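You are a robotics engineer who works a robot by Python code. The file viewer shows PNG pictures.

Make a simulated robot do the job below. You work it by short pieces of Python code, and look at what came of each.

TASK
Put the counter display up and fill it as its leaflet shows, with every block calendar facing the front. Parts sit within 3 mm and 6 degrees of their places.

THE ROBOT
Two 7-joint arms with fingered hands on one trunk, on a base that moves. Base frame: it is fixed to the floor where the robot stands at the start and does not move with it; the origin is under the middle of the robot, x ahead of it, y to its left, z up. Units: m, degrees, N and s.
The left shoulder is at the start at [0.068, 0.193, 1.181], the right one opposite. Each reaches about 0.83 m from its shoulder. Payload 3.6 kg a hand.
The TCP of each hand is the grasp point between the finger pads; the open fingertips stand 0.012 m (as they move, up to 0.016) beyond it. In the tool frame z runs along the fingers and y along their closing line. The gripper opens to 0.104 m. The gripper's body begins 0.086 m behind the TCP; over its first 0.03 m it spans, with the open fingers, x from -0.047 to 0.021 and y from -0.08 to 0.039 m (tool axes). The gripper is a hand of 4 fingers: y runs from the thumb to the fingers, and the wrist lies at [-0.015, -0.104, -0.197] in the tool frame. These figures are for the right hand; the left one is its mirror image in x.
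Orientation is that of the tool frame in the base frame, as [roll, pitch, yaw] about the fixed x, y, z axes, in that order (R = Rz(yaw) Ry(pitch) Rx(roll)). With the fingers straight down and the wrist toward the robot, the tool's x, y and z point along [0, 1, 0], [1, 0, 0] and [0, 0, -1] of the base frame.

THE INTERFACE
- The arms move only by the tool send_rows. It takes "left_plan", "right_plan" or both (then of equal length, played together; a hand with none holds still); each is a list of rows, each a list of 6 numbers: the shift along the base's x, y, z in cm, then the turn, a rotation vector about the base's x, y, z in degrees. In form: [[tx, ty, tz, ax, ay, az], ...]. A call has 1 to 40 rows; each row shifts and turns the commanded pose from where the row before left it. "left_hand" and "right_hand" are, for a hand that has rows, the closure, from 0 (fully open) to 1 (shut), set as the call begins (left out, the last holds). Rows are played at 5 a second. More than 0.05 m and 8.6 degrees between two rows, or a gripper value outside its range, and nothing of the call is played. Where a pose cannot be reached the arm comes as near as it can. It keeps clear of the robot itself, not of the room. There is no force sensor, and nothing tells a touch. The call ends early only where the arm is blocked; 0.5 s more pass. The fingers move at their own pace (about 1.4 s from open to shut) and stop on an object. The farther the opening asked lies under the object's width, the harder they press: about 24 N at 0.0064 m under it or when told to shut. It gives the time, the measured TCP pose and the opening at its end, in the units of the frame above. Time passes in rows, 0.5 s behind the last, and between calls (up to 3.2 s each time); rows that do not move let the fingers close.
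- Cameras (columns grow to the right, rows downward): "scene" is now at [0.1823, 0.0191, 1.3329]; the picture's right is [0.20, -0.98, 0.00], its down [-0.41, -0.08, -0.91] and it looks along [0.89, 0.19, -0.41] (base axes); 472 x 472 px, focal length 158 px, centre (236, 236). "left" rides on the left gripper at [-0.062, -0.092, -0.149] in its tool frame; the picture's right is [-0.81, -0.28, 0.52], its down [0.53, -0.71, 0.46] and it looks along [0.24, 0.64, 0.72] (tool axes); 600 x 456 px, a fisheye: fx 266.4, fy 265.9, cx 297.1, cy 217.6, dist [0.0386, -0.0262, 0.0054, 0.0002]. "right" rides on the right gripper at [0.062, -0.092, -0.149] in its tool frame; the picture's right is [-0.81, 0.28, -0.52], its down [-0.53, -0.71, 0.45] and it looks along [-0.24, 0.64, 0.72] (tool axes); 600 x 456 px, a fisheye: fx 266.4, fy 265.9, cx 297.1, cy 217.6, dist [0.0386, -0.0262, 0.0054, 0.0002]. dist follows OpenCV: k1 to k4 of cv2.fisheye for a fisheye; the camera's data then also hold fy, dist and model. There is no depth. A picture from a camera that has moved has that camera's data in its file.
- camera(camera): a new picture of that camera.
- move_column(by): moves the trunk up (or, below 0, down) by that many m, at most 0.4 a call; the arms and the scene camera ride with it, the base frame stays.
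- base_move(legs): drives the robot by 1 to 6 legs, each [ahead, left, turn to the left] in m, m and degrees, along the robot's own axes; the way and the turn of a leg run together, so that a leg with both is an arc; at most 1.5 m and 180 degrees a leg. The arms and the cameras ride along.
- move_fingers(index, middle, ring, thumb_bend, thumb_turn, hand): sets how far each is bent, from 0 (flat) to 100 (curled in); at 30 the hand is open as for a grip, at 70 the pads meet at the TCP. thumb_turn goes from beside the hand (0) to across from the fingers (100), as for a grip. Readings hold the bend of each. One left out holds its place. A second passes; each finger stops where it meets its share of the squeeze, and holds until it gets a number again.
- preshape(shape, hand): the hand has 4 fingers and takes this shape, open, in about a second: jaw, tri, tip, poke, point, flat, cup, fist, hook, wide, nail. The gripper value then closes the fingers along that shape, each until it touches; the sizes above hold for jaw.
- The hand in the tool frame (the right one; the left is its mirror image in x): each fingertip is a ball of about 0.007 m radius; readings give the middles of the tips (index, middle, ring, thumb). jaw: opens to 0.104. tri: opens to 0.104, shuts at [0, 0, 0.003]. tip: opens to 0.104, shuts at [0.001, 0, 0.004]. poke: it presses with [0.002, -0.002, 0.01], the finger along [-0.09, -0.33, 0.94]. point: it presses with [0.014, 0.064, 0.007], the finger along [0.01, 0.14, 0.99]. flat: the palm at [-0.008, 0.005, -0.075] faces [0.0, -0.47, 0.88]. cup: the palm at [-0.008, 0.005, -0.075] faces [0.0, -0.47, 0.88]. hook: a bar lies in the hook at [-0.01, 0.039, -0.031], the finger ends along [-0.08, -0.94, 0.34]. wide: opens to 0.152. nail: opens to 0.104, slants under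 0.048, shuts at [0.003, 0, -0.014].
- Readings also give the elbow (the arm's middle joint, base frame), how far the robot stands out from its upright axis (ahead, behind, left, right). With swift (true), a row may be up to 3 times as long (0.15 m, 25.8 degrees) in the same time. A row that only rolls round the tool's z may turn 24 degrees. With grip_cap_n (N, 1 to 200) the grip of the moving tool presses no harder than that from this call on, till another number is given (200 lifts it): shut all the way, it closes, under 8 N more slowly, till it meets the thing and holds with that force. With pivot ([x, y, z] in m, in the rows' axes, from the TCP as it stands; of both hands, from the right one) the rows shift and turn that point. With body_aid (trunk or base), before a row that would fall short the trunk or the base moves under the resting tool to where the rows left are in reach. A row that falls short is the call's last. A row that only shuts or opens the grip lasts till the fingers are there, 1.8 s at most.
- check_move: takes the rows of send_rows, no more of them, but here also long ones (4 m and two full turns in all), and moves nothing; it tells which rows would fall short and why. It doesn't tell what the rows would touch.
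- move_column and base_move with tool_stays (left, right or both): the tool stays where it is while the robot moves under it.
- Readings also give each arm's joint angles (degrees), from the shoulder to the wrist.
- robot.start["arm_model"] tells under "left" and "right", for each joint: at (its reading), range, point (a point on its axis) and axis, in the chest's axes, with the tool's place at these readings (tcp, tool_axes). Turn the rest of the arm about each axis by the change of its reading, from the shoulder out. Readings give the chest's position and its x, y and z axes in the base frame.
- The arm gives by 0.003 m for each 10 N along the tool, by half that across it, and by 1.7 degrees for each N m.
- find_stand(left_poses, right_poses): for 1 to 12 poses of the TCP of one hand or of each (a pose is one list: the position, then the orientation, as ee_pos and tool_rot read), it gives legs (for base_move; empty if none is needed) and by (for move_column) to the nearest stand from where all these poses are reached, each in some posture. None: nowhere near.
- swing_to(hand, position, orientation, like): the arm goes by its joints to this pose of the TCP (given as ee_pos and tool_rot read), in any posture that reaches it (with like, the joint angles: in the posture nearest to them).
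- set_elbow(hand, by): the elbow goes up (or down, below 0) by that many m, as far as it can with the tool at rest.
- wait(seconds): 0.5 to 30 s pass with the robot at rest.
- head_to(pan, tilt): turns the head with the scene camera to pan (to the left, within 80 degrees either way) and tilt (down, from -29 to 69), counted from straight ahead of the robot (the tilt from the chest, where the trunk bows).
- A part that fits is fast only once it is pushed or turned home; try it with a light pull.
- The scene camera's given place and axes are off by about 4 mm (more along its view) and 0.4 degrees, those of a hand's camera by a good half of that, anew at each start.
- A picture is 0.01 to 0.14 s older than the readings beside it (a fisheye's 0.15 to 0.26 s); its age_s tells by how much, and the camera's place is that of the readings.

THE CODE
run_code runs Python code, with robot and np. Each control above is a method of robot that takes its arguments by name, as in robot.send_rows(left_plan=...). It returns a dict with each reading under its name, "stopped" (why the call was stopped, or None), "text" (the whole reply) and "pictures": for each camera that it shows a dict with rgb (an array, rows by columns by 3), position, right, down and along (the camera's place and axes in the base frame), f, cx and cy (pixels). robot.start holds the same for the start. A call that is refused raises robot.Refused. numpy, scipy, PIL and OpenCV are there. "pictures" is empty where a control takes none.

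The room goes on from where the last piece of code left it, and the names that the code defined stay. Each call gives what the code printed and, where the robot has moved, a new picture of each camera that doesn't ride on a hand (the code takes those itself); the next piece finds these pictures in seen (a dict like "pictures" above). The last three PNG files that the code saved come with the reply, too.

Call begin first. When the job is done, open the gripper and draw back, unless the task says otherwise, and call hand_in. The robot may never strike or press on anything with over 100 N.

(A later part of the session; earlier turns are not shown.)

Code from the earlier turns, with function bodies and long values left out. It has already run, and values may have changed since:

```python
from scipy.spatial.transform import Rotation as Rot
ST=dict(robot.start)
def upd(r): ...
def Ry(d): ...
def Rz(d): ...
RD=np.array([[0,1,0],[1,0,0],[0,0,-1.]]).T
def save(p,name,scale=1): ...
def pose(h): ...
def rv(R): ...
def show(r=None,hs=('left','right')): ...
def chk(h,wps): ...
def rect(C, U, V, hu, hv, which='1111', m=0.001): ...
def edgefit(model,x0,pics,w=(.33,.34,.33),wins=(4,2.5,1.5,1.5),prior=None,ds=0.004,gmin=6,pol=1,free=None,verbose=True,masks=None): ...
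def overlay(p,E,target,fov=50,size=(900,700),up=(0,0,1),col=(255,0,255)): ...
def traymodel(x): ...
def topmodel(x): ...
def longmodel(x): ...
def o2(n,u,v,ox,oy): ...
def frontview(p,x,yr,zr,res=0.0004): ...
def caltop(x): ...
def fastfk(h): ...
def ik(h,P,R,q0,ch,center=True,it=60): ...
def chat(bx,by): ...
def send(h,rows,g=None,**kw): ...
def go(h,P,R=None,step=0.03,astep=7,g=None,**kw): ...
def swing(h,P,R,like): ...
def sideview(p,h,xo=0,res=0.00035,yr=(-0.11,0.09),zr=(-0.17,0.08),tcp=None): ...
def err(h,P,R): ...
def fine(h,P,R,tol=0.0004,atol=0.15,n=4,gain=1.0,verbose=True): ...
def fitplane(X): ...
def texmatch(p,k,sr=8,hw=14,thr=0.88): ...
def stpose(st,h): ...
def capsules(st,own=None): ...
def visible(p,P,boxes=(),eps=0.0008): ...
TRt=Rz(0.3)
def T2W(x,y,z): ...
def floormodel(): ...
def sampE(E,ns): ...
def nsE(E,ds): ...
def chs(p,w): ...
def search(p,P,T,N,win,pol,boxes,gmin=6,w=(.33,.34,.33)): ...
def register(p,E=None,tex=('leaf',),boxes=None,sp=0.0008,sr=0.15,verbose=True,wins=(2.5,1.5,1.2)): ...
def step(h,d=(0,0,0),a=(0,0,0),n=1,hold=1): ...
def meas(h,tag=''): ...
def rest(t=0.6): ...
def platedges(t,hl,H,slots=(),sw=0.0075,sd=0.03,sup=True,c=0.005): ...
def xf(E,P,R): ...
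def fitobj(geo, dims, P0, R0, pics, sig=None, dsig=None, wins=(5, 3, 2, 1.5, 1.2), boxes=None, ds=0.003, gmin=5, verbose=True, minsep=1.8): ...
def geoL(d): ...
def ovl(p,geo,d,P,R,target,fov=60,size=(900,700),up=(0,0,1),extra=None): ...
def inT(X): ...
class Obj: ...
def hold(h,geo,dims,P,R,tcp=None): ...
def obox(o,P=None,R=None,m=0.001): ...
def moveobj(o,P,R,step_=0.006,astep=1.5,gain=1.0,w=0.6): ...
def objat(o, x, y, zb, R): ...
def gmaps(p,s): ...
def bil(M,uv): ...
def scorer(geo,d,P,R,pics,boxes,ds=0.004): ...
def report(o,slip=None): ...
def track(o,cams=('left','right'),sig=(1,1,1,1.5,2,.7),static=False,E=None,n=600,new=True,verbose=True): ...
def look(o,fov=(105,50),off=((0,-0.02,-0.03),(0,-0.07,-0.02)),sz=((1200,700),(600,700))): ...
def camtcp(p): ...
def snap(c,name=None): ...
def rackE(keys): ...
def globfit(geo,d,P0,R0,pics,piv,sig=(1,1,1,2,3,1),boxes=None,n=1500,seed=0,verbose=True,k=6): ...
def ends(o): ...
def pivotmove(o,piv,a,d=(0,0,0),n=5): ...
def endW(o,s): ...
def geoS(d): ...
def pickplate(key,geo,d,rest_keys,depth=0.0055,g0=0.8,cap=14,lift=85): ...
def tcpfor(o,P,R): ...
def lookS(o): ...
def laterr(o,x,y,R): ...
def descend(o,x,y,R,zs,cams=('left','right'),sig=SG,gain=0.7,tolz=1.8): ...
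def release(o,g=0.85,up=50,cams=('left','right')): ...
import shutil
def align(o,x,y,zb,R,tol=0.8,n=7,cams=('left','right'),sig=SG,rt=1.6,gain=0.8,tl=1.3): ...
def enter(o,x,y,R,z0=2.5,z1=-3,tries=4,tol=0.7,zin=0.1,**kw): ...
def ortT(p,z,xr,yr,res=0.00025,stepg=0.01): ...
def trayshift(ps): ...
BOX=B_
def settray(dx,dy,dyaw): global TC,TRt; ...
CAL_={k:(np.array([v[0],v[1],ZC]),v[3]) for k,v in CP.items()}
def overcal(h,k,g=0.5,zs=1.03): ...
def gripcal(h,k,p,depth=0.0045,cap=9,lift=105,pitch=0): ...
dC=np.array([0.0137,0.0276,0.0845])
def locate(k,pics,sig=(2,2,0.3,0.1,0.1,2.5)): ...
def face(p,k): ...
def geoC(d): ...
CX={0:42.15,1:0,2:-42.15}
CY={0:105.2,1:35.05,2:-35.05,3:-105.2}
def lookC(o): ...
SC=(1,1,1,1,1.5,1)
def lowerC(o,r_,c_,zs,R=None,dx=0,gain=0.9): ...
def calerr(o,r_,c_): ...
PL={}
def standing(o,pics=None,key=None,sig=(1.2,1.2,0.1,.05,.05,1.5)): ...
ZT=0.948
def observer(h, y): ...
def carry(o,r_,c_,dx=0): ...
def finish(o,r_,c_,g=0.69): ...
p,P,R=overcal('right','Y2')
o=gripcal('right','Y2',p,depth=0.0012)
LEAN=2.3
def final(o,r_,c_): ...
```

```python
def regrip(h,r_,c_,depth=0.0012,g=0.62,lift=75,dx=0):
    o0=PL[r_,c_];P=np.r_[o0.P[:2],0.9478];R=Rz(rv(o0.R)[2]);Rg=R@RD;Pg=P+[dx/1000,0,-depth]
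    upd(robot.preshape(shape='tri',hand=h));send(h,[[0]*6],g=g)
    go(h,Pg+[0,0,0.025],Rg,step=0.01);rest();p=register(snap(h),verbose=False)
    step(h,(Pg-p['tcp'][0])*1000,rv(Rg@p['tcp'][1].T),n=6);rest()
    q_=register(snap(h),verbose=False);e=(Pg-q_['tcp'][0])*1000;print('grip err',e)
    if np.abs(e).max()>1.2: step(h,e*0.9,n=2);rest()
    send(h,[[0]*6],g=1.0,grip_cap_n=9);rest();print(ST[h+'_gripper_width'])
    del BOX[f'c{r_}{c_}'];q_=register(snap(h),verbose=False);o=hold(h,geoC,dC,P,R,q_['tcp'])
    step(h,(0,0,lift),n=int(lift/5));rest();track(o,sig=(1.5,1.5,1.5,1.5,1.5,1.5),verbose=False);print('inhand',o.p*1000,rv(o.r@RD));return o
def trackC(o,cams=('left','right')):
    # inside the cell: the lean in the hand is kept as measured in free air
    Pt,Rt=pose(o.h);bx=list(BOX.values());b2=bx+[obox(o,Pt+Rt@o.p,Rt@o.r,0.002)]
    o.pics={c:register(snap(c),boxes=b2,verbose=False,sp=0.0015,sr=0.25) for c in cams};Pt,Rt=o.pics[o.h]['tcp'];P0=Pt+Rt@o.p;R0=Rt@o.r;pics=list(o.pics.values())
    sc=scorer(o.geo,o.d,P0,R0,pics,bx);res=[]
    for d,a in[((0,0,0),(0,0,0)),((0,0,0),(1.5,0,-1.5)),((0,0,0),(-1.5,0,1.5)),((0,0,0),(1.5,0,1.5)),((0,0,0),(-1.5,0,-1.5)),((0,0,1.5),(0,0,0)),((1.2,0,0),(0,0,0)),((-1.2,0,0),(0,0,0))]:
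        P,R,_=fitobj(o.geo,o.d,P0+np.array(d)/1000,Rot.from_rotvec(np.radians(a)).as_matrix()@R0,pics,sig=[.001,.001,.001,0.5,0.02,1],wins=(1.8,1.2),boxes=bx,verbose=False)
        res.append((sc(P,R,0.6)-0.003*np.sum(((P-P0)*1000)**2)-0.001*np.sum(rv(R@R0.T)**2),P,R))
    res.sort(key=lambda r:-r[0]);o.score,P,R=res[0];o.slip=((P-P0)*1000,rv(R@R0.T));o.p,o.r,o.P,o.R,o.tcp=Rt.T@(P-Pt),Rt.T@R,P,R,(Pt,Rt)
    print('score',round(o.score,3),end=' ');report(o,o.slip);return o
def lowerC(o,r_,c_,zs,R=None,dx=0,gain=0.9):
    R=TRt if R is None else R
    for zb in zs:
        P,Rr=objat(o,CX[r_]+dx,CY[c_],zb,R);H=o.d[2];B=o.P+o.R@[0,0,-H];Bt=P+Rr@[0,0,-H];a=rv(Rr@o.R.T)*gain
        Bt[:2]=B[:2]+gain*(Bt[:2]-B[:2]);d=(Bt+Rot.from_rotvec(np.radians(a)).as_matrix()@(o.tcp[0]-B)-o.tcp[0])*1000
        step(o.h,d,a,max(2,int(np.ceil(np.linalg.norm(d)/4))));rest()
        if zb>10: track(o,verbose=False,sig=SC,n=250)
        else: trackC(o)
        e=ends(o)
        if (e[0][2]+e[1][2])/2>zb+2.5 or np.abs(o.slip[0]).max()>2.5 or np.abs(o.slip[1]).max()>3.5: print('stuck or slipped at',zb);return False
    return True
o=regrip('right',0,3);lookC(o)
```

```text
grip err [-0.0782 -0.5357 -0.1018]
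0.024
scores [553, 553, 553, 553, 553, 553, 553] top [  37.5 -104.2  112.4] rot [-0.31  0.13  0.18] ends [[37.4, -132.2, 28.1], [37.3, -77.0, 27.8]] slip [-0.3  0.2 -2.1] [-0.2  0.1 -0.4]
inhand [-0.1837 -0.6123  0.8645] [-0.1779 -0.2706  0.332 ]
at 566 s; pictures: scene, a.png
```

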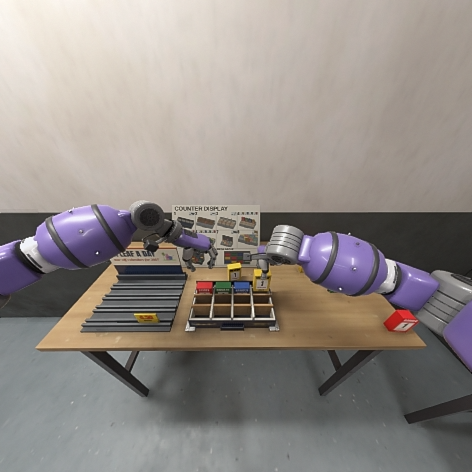

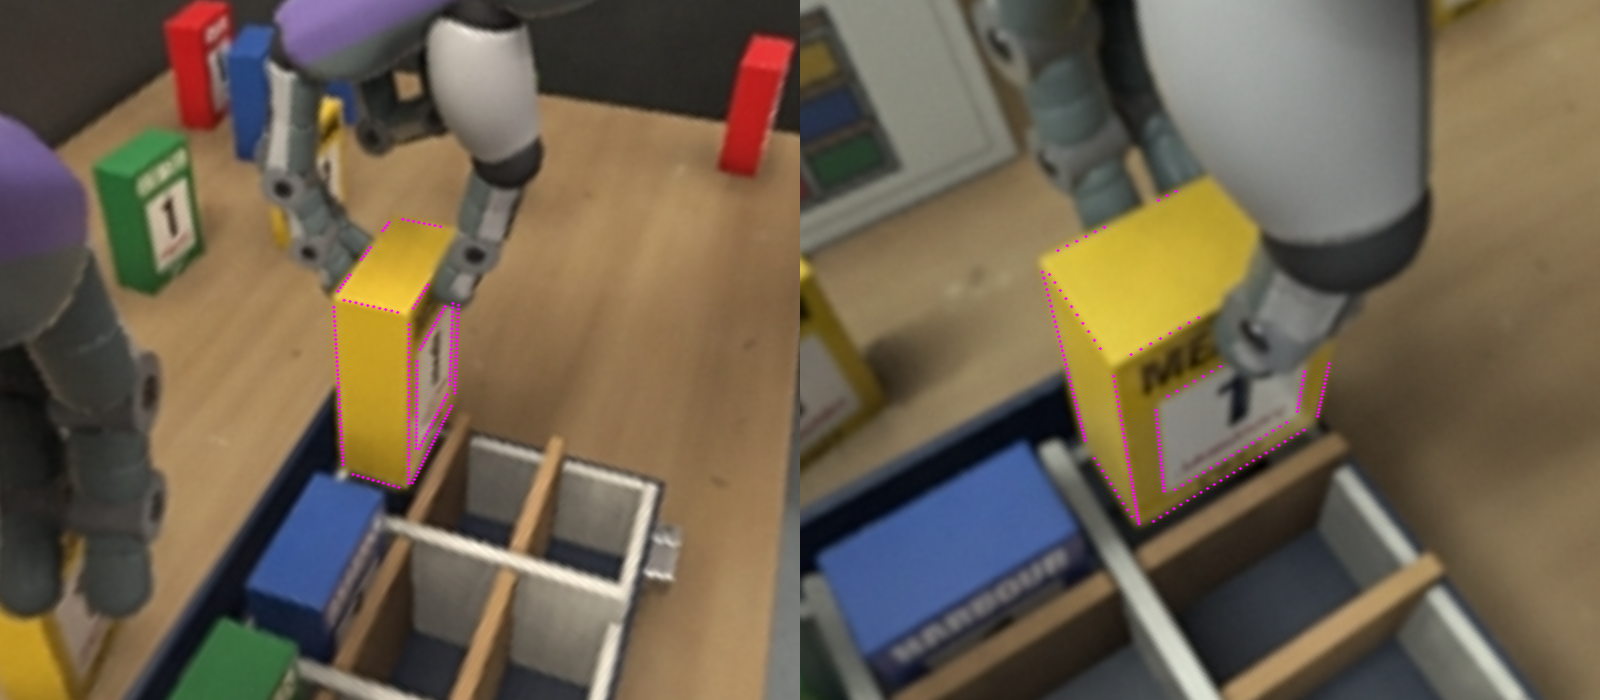

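```python
ZT=0.9472
RL=TRt@Ry(-2.2)
ok=lowerC(o,0,3,[18,-15],dx=0.6) and lowerC(o,0,3,[-37,-44.8],R=RL,dx=0.6);print(ok,calerr(o,0,3),o.p*1000,rv(o.tcp[1]@RD.T))
def thumbrelease(o):
    b=ST[o.h+'_bend'][3];upd(robot.move_fingers(thumb_bend=b-8,hand=o.h));rest()
    step(o.h,(0,0,14),n=7);step(o.h,(0,0,34),n=3);rest()
if ok: thumbrelease(o);final(o,0,3)
```

```text
scores [543, 543, 543, 543, 543, 543, 543] top [  41.5 -105.   102.4] rot [ 0.19 -0.59  0.4 ] ends [[42.6, -132.3, 17.8], [42.2, -77.1, 18.0]] slip [-0.2 -0.1 -0.3] [ 0.  -0.3  0.2]
score 0.515 top [  43.3 -105.5   69.4] rot [0.54 0.01 1.18] ends [[43.8, -132.3, -15.3], [42.7, -77.1, -14.8]] slip [ 0.3 -0.2 -0. ] [0.4 0.  1.3]
score 0.536 top [  39.3 -104.    47.4] rot [-0.23 -2.02 -0.88] ends [[41.8, -131.9, -37.0], [42.7, -76.7, -37.2]] slip [0.2 0.6 0.4] [-0.3 -0.  -1.1]
score 0.542 top [  40.  -105.5   39.9] rot [-0.34 -2.08 -0.15] ends [[43.0, -133.6, -44.3], [43.2, -78.4, -44.7]] slip [-0.2 -0.1  0.6] [-0.1 -0.  -0. ]
True (array([-0.6, -0.5,  0.7]), array([-0.3, -2.1, -0.1])) [ 0.004  -0.5216  0.2228] [-0.0795 -1.6363 -0.0999]
FINAL 0 3 0.56 (array([-1.8,  0.1,  0.4]), array([-0. , -0. ,  1.1]))
at 579 s; pictures: scene, a.png
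```

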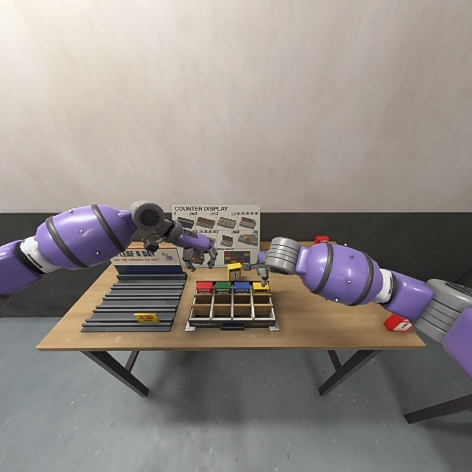

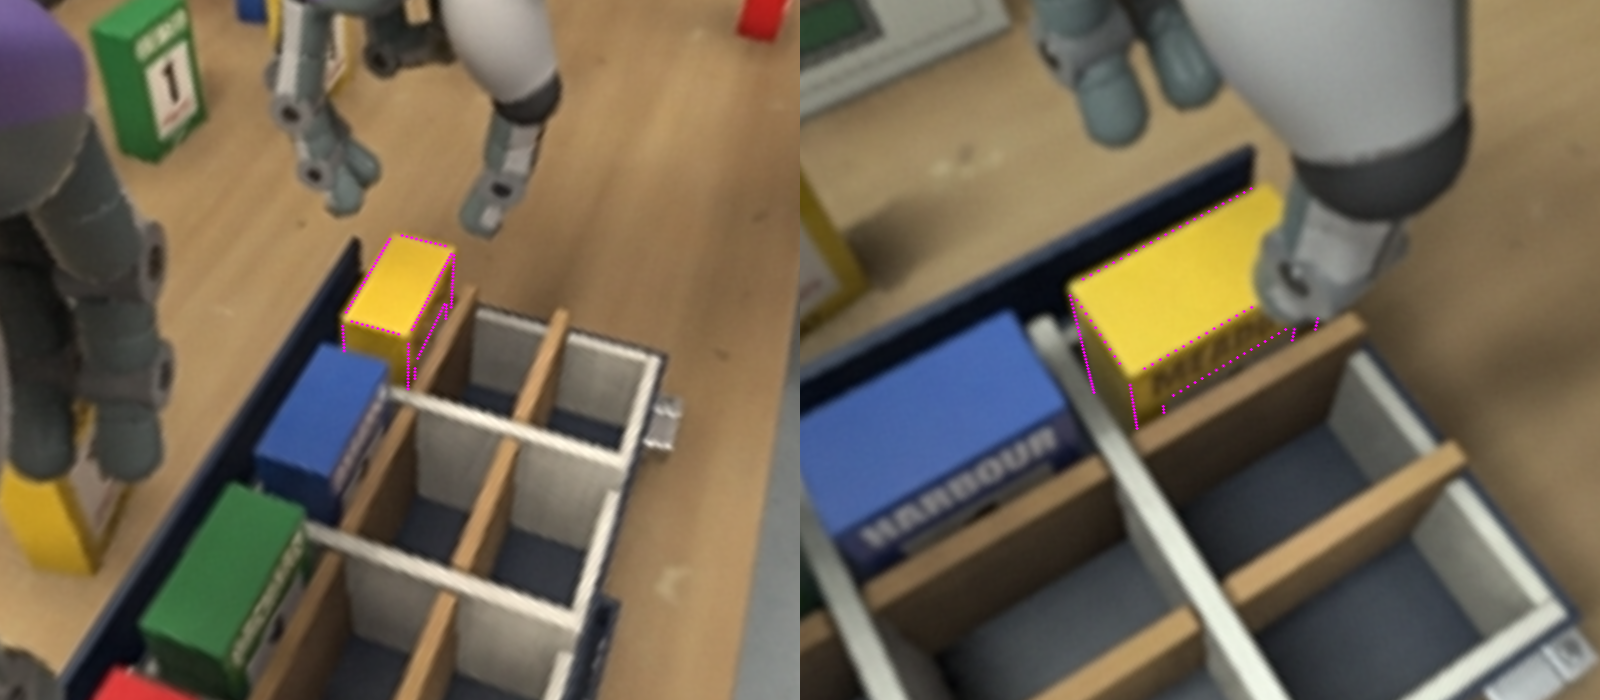

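```python
o=regrip('right',0,3,depth=0.002)
ok=lowerC(o,0,3,[18,-15,-33,-38.5],dx=0.4);print(ok,calerr(o,0,3),o.p*1000,rv(o.tcp[1]@RD.T))
def evenrelease(o,g=0.70):
    send(o.h,[[0]*6],g=g);print(ST[o.h+'_gripper_width'],ST[o.h+'_fingertips'])
    step(o.h,(0,0,12),n=3);step(o.h,(0,0,30),n=3);rest()
if ok: evenrelease(o);final(o,0,3)
```

```text
grip err [ 0.5343 -0.2472 -0.8616]
0.0247
scores [555, 555, 555, 555, 555, 555, 555] top [  38.7 -106.5  113.2] rot [-0.34  0.69  0.43] ends [[37.9, -134.6, 28.9], [37.5, -79.4, 28.6]] slip [-1.1 -1.  -1.9] [-0.3  0.7 -0.6]
inhand [-1.176  -0.935   0.1598] [ 0.5006 -0.6981  0.5364]
scores [543, 543, 543, 543, 543, 543, 543] top [  41.3 -105.2  102.8] rot [ 0.79 -1.62  2.48] ends [[44.8, -131.5, 18.0], [42.4, -76.4, 18.7]] slip [-0.8 -0.2 -0.5] [ 1.2 -1.9  2.1]
score 0.519 top [  42.6 -104.6   69.1] rot [ 0.19 -0.53 -0.49] ends [[43.1, -131.9, -15.5], [43.6, -76.7, -15.3]] slip [0.1 0.6 0.4] [-0.1 -0.  -0.4]
score 0.528 top [  42.9 -105.6   52.4] rot [ 0.24 -0.02  0.29] ends [[43.1, -132.8, -32.2], [42.8, -77.6, -32.0]] slip [0.  0.  0.1] [0.  0.  0.2]
score 0.534 top [  42.2 -103.9   45.6] rot [-2.08 -0.01 -3.5 ] ends [[40.4, -134.5, -37.8], [43.8, -79.5, -39.8]] slip [0.1 0.9 0.1] [-1.8  0.  -3.3]
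True (array([ 0. , -0.3,  6.4]), array([-2.1, -0. , -3.5])) [ 0.1245 -1.6004  0.0349] [-0.6679  1.3524 -1.494 ]
0.0283 [[0.0096, 0.0219, 0.0037], [-0.0092, 0.0207, 0.0039], [-0.0253, -0.0036, -0.0669], [0.0008, -0.0242, 0.0026]]
FINAL 0 3 0.541 (array([-2.2,  2.2,  0.4]), array([-0. , -0. , -2.4]))
at 603 s; pictures: scene, a.png
```

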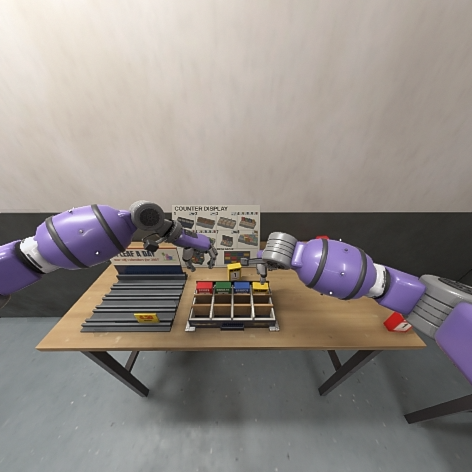

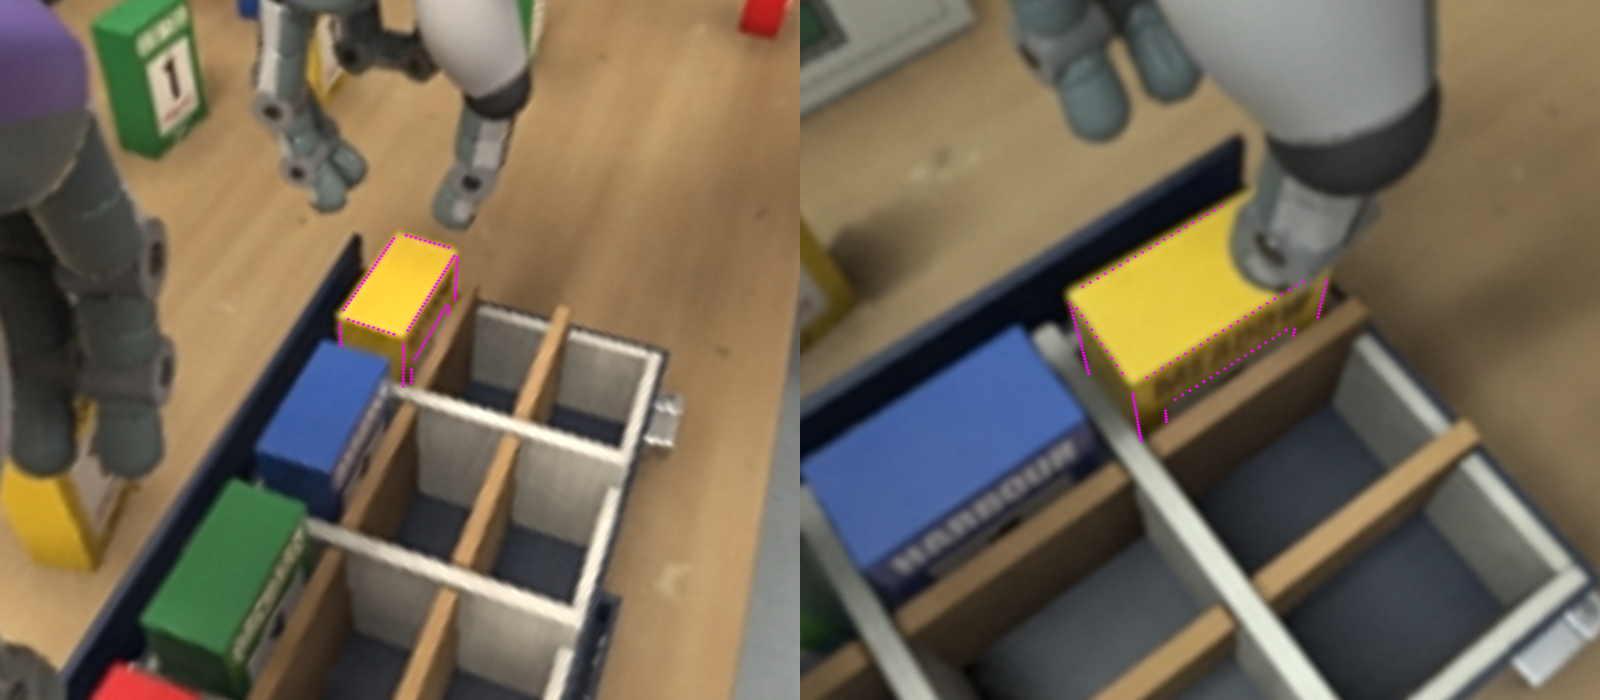

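```python
PIT=-12
def regrip(h,r_,c_,depth=0.0036,g=0.62,lift=75,dx=0):
    o0=PL[r_,c_];P=np.r_[o0.P[:2],ZT];R=Rz(rv(o0.R)[2]);Rg=R@Ry(PIT)@RD;Pg=P+[dx/1000,0,-depth]
    upd(robot.preshape(shape='tri',hand=h));send(h,[[0]*6],g=g)
    go(h,Pg+[0,0,0.028],Rg,step=0.01,astep=4);rest();p=register(snap(h),verbose=False)
    step(h,(Pg+[0,0,0.014]-p['tcp'][0])*1000,rv(Rg@p['tcp'][1].T),n=4);rest();p=register(snap(h),verbose=False)
    step(h,(Pg-p['tcp'][0])*1000,rv(Rg@p['tcp'][1].T),n=6);rest()
    q_=register(snap(h),verbose=False);e=(Pg-q_['tcp'][0])*1000;print('grip err',e)
    if np.abs(e).max()>1.2: step(h,e*0.9,n=2);rest()
    send(h,[[0]*6],g=1.0,grip_cap_n=8);rest();print(ST[h+'_gripper_width'],ST[h+'_fingertips'])
    del BOX[f'c{r_}{c_}'];q_=register(snap(h),verbose=False);o=hold(h,geoC,dC,P,R,q_['tcp'])
    step(h,(0,0,lift),n=int(lift/5)+1);rest();track(o,sig=(1.5,1.5,1.5,1.5,3,1.5),verbose=False);print('inhand',o.p*1000,rv(o.r@RD));return o
o=regrip('right',0,3);lookC(o)
def fingerpos(o):
    T=np.array(ST[o.h+'_fingertips']);Pt,Rt=o.tcp;return np.round([o.R.T@(Pt+Rt@t-o.P)*1000 for t in T[[0,1,3]]],1).tolist()
print(fingerpos(o))
```

```text
grip err [ 0.2743 -0.524   0.1159]
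0.0254 [[0.0087, 0.017, 0.0037], [-0.0082, 0.019, 0.0036], [-0.0259, -0.0066, -0.0638], [-0.0006, -0.0222, 0.0018]]
scores [542, 542, 542, 542, 542, 542, 542] top [  38.4 -104.   113.9] rot [ 0.04 -2.47 -2.62] ends [[40.8, -131.6, 29.5], [43.3, -76.5, 29.6]] slip [-1.9 -0.5 -1.4] [ 0.  -2.5 -0.1]
inhand [-1.0946 -1.0256 -2.6303] [9.3946 0.0751 0.1461]
[[18.8, 9.8, -3.3], [20.8, -7.1, -2.9], [-18.9, 1.1, -9.5]]
at 617 s; pictures: scene, a.png
```

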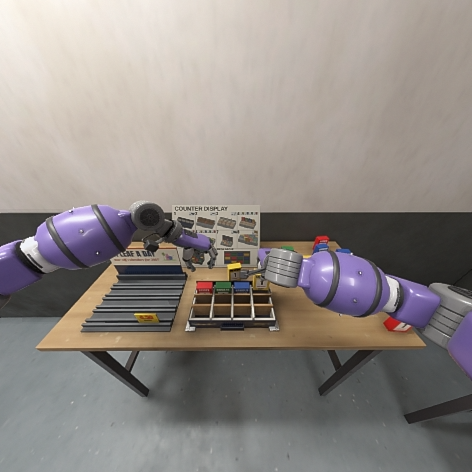

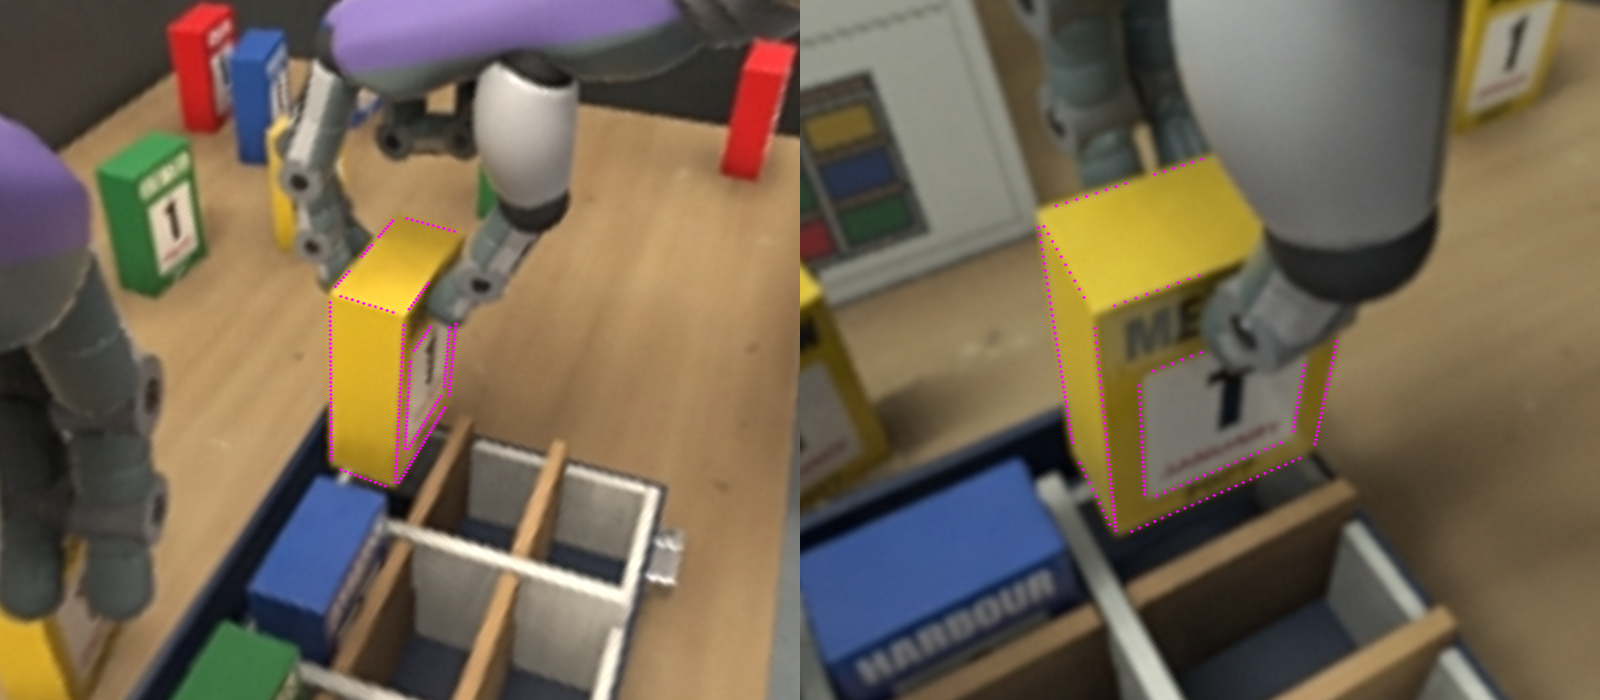

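```python
def seat(o,r_,c_,dx=0,tol=0.9,tries=4,zs=-45.6):
    for i in range(tries):
        ok=lowerC(o,r_,c_,[zs],dx=dx)
        t=inT(o.P);e=ends(o);b=(e[0]+e[1])/2;et=t[:2]-[CX[r_]+dx,CY[c_]];eb=b[:2]-[CX[r_]+dx,CY[c_]];yw=rv(o.R@TRt.T)[2]
        print('  seat top',np.round(et,1),'bottom',np.round(eb,1),'z',round(b[2],1),'yaw',round(yw,1))
        if not ok: return False
        if np.abs((et+eb)/2).max()<tol and np.abs(et-eb).max()<1.6 and abs(yw)<2.2 and b[2]<-43.8: return True
        if i<tries-1: lowerC(o,r_,c_,[-42.5],dx=dx)
    return False
def thumbrelease(o,fb=1):
    b=ST[o.h+'_bend'];upd(robot.move_fingers(index=b[0]-fb,middle=b[1]-fb,thumb_bend=b[3]-8,hand=o.h));print(b,ST[o.h+'_bend'],ST[o.h+'_fingertips'])
    step(o.h,(-1,0,12),n=3,hold=0);step(o.h,(0,0,33),n=3);rest()
ok=lowerC(o,0,3,[18,-15,-40],dx=0.6) and seat(o,0,3,0.6);print(ok,calerr(o,0,3),fingerpos(o))
if ok: thumbrelease(o);final(o,0,3)
else: lookC(o)
```

```text
scores [541, 541, 541, 541, 541, 541, 541] top [  42.4 -105.2  102.4] rot [-1.11 -0.72 -0.05] ends [[43.5, -134.4, 18.5], [43.5, -79.2, 17.4]] slip [ 0.2  0.  -0.2] [-1.2 -0.1  0.2]
score 0.519 top [  42.6 -105.3   69.1] rot [0.88 0.28 1.08] ends [[42.7, -131.6, -15.8], [41.6, -76.4, -14.9]] slip [ 0.3 -0.2  0.3] [ 0.9 -0.   1.1]
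score 0.551 top [  43.4 -104.8   44.9] rot [ 1.05 -0.05  0.03] ends [[43.5, -130.9, -40.1], [43.5, -75.7, -39.1]] slip [ 0.   0.6 -0.8] [ 0.7 -0.  -0.7]
score 0.572 top [  41.9 -104.5   39.1] rot [-0.14 -0.27 -0.89] ends [[41.9, -132.3, -45.4], [42.8, -77.1, -45.5]] slip [-0.4  0.2  1.3] [-0.2 -0.  -0.4]
  seat top [-0.8  0.7] bottom [-0.4  0.5] z -45.4 yaw -0.9
True (array([-0. ,  0.6, -0.2]), array([-0.1, -0.3, -0.9])) [[19.8, 9.8, -4.0], [19.2, -8.5, -3.6], [-17.8, 2.2, -9.5]]
[62.0, 62.0, 100.0, 59.0, 100.0] [61.0, 61.0, 100.0, 55.0, 100.0] [[0.0094, 0.0181, 0.0038], [-0.0089, 0.0176, 0.0034], [-0.0251, -0.0038, -0.0665], [-0.0015, -0.0329, 0.0032]]
FINAL 0 3 0.563 (array([0.1, 0.8, 0.4]), array([-0. , -0. , -0.2]))
at 630 s; pictures: scene, a.png
```

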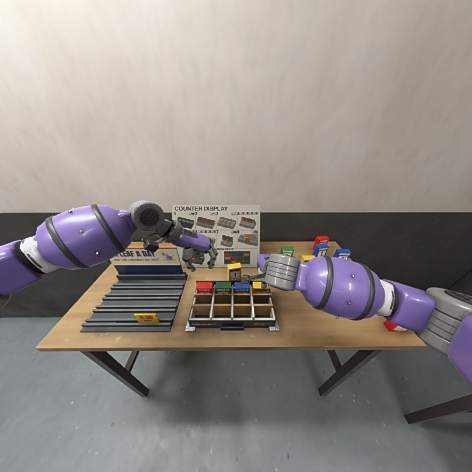

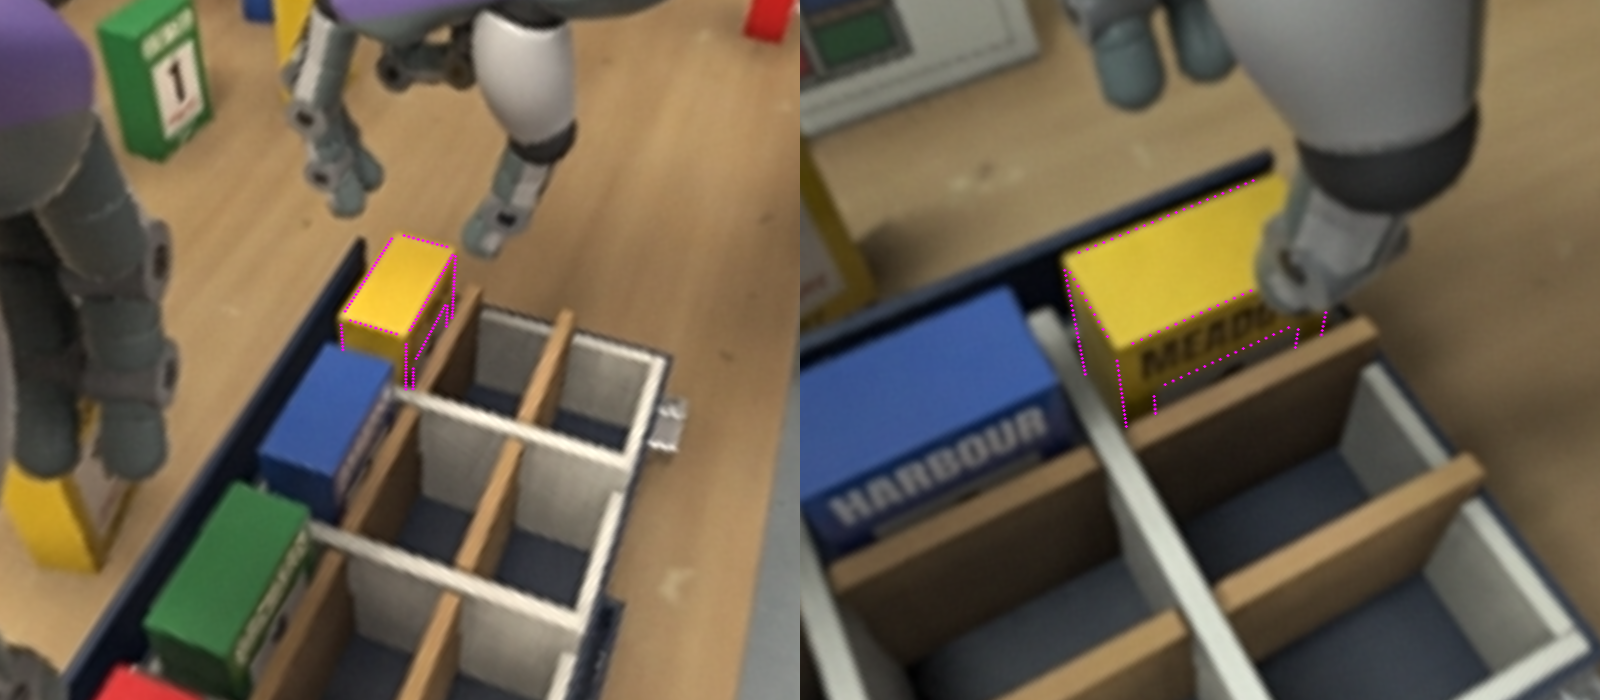

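```python
def overcal(h,k,g=0.55,zs=1.03):
    P,yw=CAL_[k];Rg=Rz(yw)@Ry(PIT)@RD;P0=pose(h)[0]
    if P0[2]<zs-0.03: go(h,[P0[0],P0[1],zs-0.02])
    upd(robot.preshape(shape='tri',hand=h))
    t=chk(h,[(np.r_[P[:2],zs-0.02],Rg),(P,Rg)]);assert t.startswith('every'),t
    go(h,np.r_[P[:2],zs-0.02],Rg,g=g);go(h,P+[0,0,0.032],Rg,step=0.012);rest()
    p=register(snap(h));P,R=locate(k,[p]);return p,P,R
def gripcal(h,k,p,depth=0.0036,cap=8,lift=108):
    P,yw=CAL_[k];Rg=Rz(yw)@Ry(PIT)@RD;Pg=P-[0,0,depth]
    step(h,(Pg-p['tcp'][0])*1000,rv(Rg@p['tcp'][1].T),n=6);rest()
    q_=register(snap(h),verbose=False);e=(Pg-q_['tcp'][0])*1000;print('grip err',e)
    if np.abs(e).max()>1.2: step(h,e*0.9,n=2);rest()
    send(h,[[0]*6],g=1.0,grip_cap_n=cap);rest();print(ST[h+'_gripper_width'],ST[h+'_fingertips'])
    del BOX[k];q_=register(snap(h),verbose=False);o=hold(h,geoC,dC,P,Rz(yw),q_['tcp']);o.key=k
    step(h,(0,0,12),n=4);step(h,(0,0,lift-12),n=7);rest();track(o,cams=(h,),sig=(1,1,1,1.5,3,1.5),verbose=False);print('inhand',o.p*1000,rv(o.r@RD),fingerpos(o));return o
step('right',(0,0,40),n=2);observer('right',0.248)
go('left',[0.62,0.22,1.06],Rz(-20)@RD)
p,P,R=overcal('left','Y1');save(ovl(p,geoC,dC,P,R,P+[0,0,-0.03],60,(900,700)),'b');show()
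o=gripcal('left','Y1',p)
if carry(o,1,0,-0.4):
    ok=lowerC(o,1,0,[18,-15,-33],dx=-0.4);print(ok,fingerpos(o));lookC(o)
```

```text
Traceback (most recent call last):
  File "code89", line 19, in <module>
    p,P,R=overcal('left','Y1');save(ovl(p,geoC,dC,P,R,P+[0,0,-0.03],60,(900,700)),'b');show()
          ~~~~~~~^^^^^^^^^^^^^
  File "code89", line 6, in overcal
    t=chk(h,[(np.r_[P[:2],zs-0.02],Rg),(P,Rg)]);assert t.startswith('every'),t
                                                       ~~~~~~~~~~~~^^^^^^^^^
AssertionError: left hand would fall short: row 6, 7 (row 6: the arm would meet the other arm; short by 0.021 m and 0.0 degrees; the last pose is in reach with the trunk moved by -0.05 m; with body_aid the robot looks for a place from which the rows are in reach)
left fingertips at the last pose, as now bent (base frame): [[0.703, 0.355, 0.949], [0.696, 0.372, 0.95], [0.622, 0.348, 0.995], [0.6, 0.307, 0.927]]
at 636 s; pictures: scene
```

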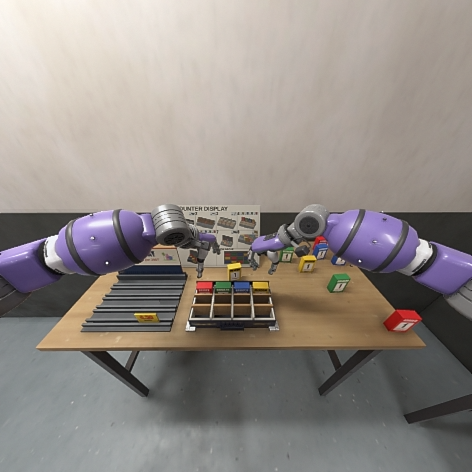

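```python
observer('right',0.08)
p,P,R=overcal('left','Y1');save(ovl(p,geoC,dC,P,R,P+[0,0,-0.03],60,(900,700)),'b');show()
o=gripcal('left','Y1',p)
if carry(o,1,0,-0.4):
    observer('right',0.225);rest();track(o,verbose=False)
    ok=lowerC(o,1,0,[18,-15,-33],dx=-0.4);print(ok,fingerpos(o));lookC(o)
```

```text
reg left edges 129 0.21 tex 97 0.08 dTCP [ 1.48 -0.62 -0.84] [-0.03 -0.03  0.04]
scores [532, 532, 532, 532, 532] fit n,med [(150, 0.13)]
Y1 [0.7181 0.1367 0.9427] [-0.  -0.  11.6] moved [0.3 0.2 0. ]
left [0.7177 0.133  0.9748] rot [  1.4 -12.1  13. ] w 0.047 q [80.8, 13.6, -85.6, 79.1, 20.2, -78.3, 86.2] el [0.43 0.37 1.18]
right [ 0.6007 -0.1191  1.0486] rot [-0.3  0.2 62.2] w 0.0367 q [82.0, 63.8, -70.7, 94.5, 102.9, -61.2, -38.5] el [ 0.3  -0.33  1.24]
base [0.1231 0.1279 0.    ] chest [0.1232 0.1283 1.2958] t 644.6
grip err [-0.073  -0.1432 -0.9951]
0.0231 [[-0.0093, 0.0169, 0.0042], [0.0094, 0.0167, 0.0045], [0.0256, -0.0074, -0.0616], [-0.0003, -0.0216, 0.0032]]
scores [531, 531, 531, 531, 531, 495, 495] top [141.1  -8.3 145.5] rot [ 1.59 -4.35 11.43] ends [[152.7, -32.4, 60.7], [141.7, 21.7, 61.8]] slip [-4.5 -2.   1.8] [ 2.  -4.2  0. ]
inhand [-1.2825 -3.902  -5.1698] [7.6383 1.1445 0.1724] [[21.9, -8.1, -6.4], [22.5, 10.0, -4.9], [-16.8, 0.6, -10.3]]
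scores [495, 495, 495, 495, 494, 494, 493] top [  1.2 105.8 136.2] rot [-0.84  1.35 -0.52] ends [[-1.1, 77.0, 52.1], [-0.6, 132.2, 51.3]] slip [ 1.9  0.6 -1.9] [-0.9  1.1 -0.4]
scores [508, 508, 508, 508, 508, 508, 507] top [  1.1 105.7 136. ] rot [-0.79  1.25 -0.33] ends [[-0.9, 77.0, 51.9], [-0.6, 132.2, 51.1]] slip [-0.1 -0.  -0.1] [ 0.1 -0.1  0.2]
scores [520, 520, 520, 520, 520, 520, 519] top [  0.7 106.  102.5] rot [-0.63  0.76 -0.52] ends [[-0.7, 77.5, 18.4], [-0.2, 132.7, 17.7]] slip [0.3 0.1 0.4] [-0.4  0.5 -0.2]
score 0.492 top [ -0.6 104.9  69.9] rot [ 0.15 -0.27  0.31] ends [[-0.1, 77.5, -14.7], [-0.4, 132.7, -14.5]] slip [-0.3 -0.5 -0. ] [ 0.3 -0.   0.3]
score 0.487 top [  0.  104.7  51. ] rot [ 0.34 -0.26  0.02] ends [[0.4, 77.6, -33.6], [0.4, 132.8, -33.3]] slip [ 0.4  0.  -0.1] [ 0.2 -0.  -0.3]
True [[19.8, -8.1, -4.1], [19.4, 8.6, -4.2], [-18.8, 0.4, -9.0]]
at 665 s; pictures: scene, b.png, a.png
```

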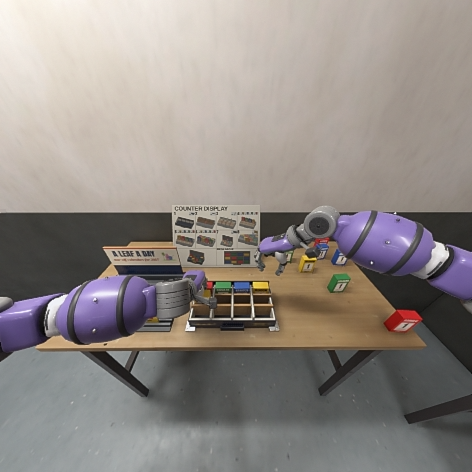

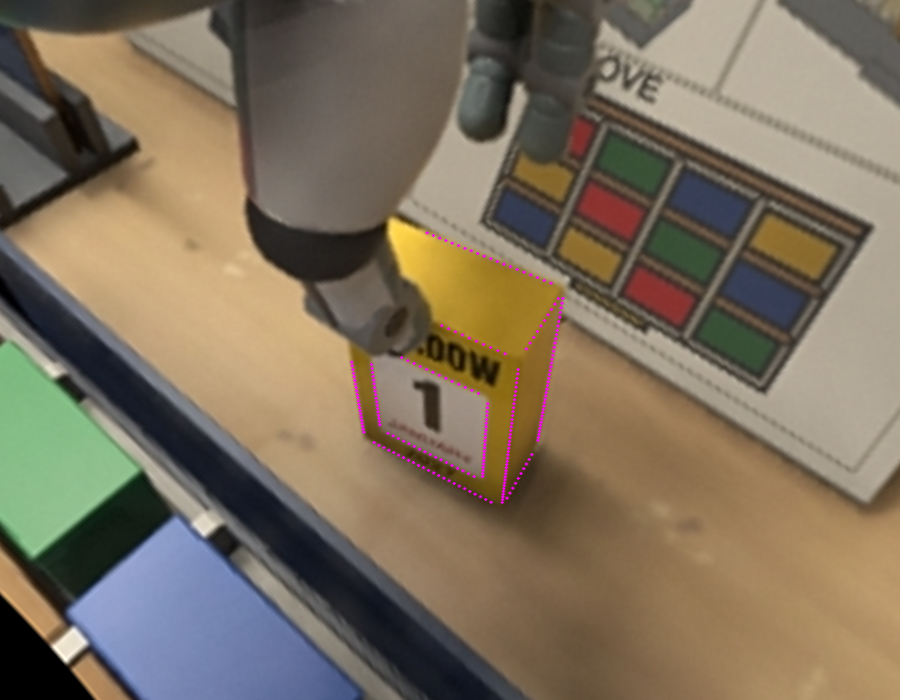

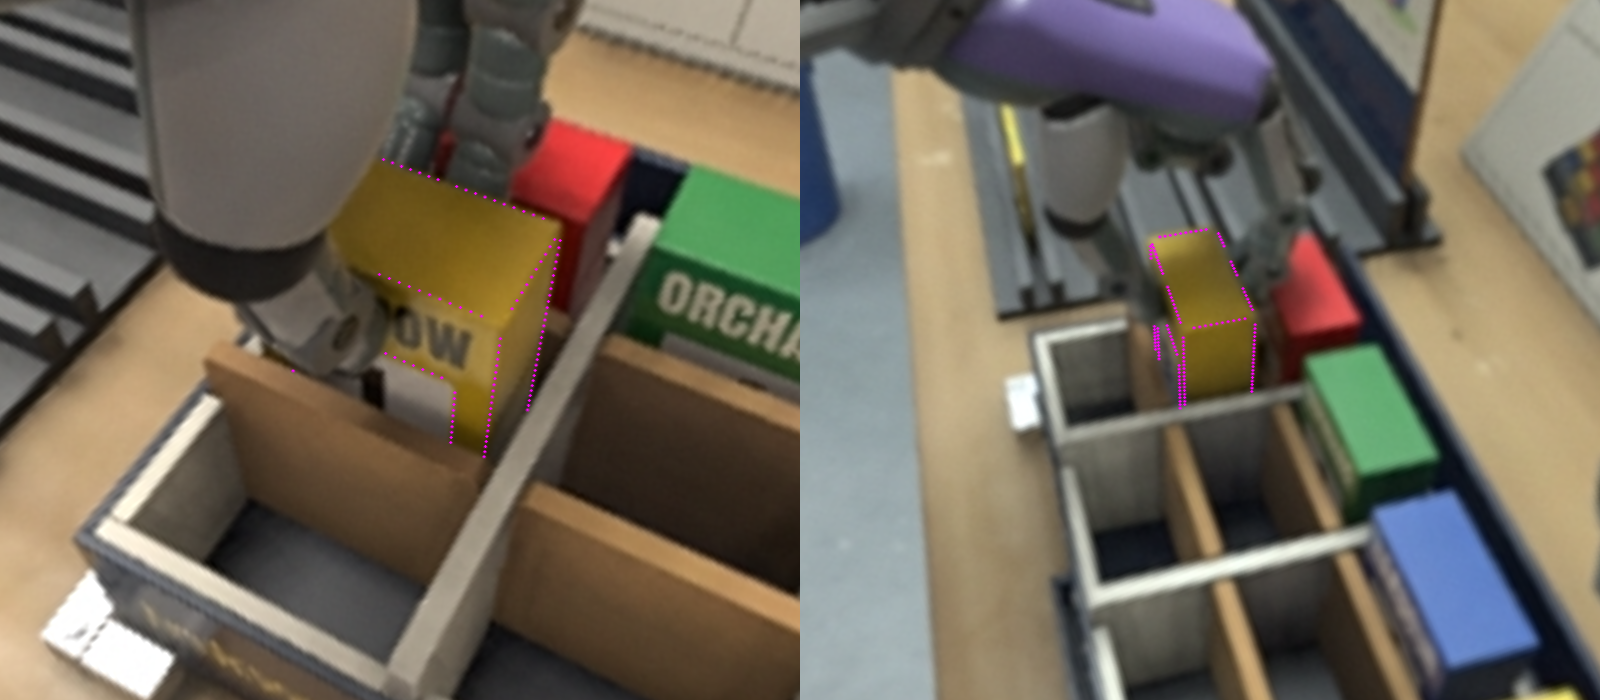

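```python
def survey(pics,keys=None,upd_=True):
    out={}
    for (r_,c_) in (keys or sorted(PL)):
        o0=PL[r_,c_];t=Obj();t.geo=geoC;t.d=dC;t.P=o0.P.copy();t.R=o0.R;standing(t,pics,key=f'c{r_}{c_}');e,a=calerr(t,r_,c_);out[r_,c_]=np.r_[e,a[2]]
        print('  cell',r_,c_,'score',round(t.score,2),e,a[2])
    return out
ok=lowerC(o,1,0,[-40.5],dx=-0.6) and seat(o,1,0,-0.6);print(ok,calerr(o,1,0),fingerpos(o));lookC(o);shutil.copy('a.png','b.png')
if ok: thumbrelease(o);final(o,1,0);survey(list(o.pics.values()),[(0,0),(0,1)])
```

```text
score 0.483 top [ -1.6 105.5  44.7] rot [0.5  0.21 0.25] ends [[-1.8, 78.6, -40.1], [-2.1, 133.8, -39.6]] slip [-0.4 -0.1  0.2] [ 0.1 -0.   0.2]
score 0.478 top [ -0.2 105.   42.5] rot [ 0.86 -0.4   0.68] ends [[0.7, 78.7, -42.4], [0.1, 133.8, -41.6]] slip [-0.4 -0.4  0.3] [ 0.8 -0.   0.9]
stuck or slipped at -45.6
  seat top [ 0.4 -0.2] bottom [1.  1.1] z -42.0 yaw 0.7
False (array([0.1, 0.4, 3.2]), array([ 0.9, -0.4,  0.7])) [[20.4, -8.1, -4.6], [20.3, 8.6, -4.9], [-18.0, 1.1, -9.6]]
at 668 s; pictures: scene, a.png, b.png
```

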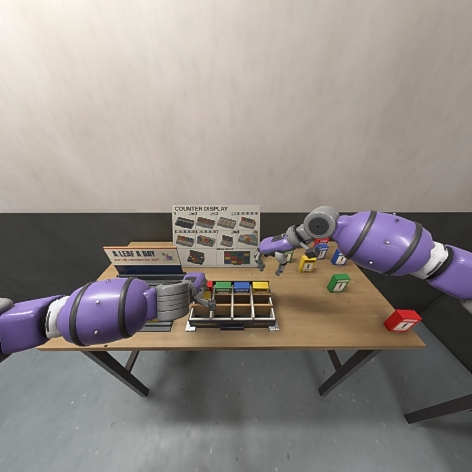

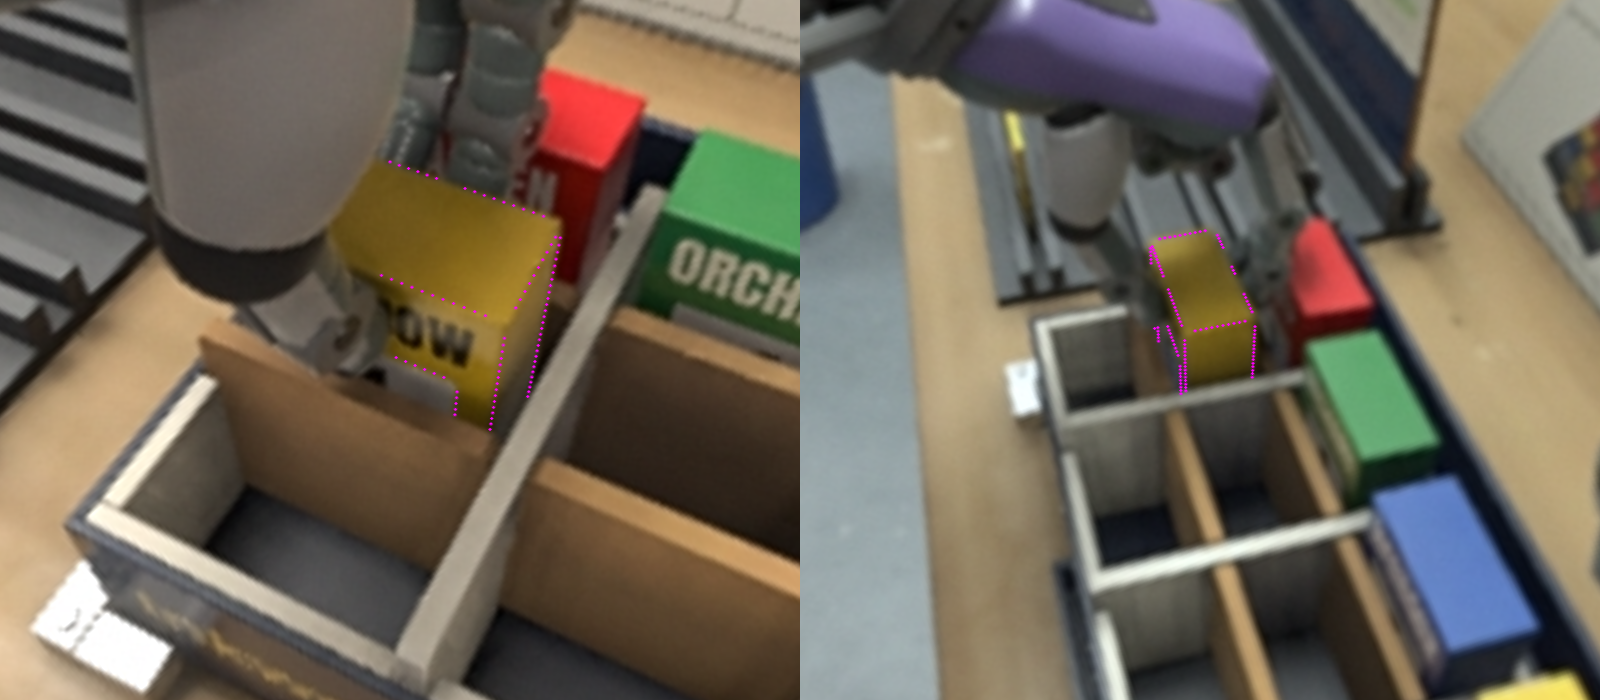

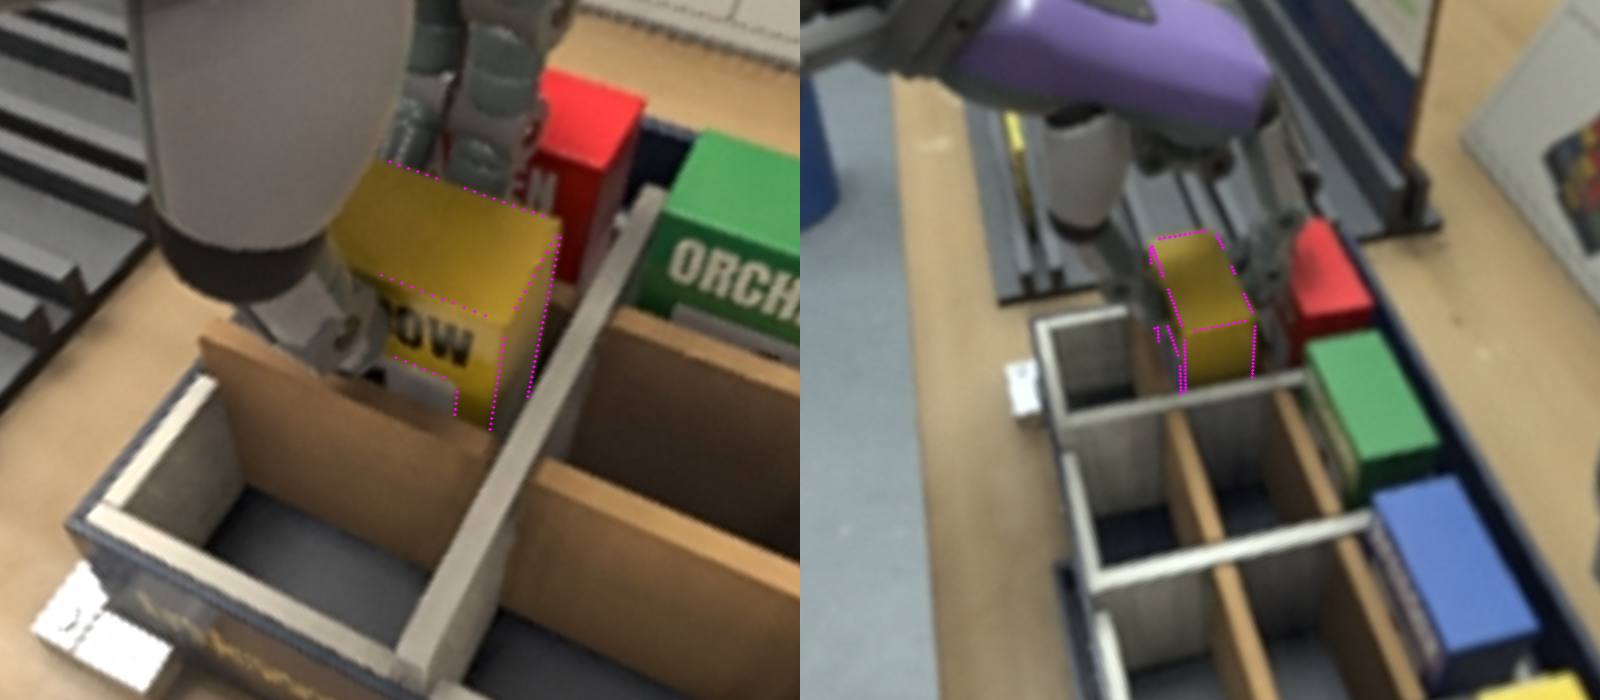

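```python
survey(list(o.pics.values()),[(0,0),(0,1)])
step('left',(0,0,1.5));thumbrelease(o,fb=0);final(o,1,0);survey(list(o.pics.values()),[(0,0),(0,1),(0,2),(0,3)])
```

```text
cell 0 0 score 0.56 [ 5.2 -1.3  0.3] -0.4
  cell 0 1 score 0.59 [ 0.4 -0.5  0.2] 0.1
[62.0, 63.0, 100.0, 59.0, 100.0] [62.0, 64.0, 100.0, 55.0, 100.0] [[-0.0061, 0.0168, 0.004], [0.0091, 0.0157, 0.0028], [0.0249, -0.0038, -0.0659], [0.0001, -0.0328, 0.0027]]
FINAL 1 0 0.517 (array([0.1, 2.5, 0.5]), array([ 0., -0.,  1.]))
  cell 0 0 score 0.59 [-0.3 -1.1  0.4] -0.7
  cell 0 1 score 0.59 [ 0.5 -0.5  0.4] -0.4
  cell 0 2 score 0.61 [-1.   0.2  0.2] 0.4
  cell 0 3 score 0.58 [ 0.3  0.1 -0.3] -1.3
at 672 s; pictures: scene, a.png
```

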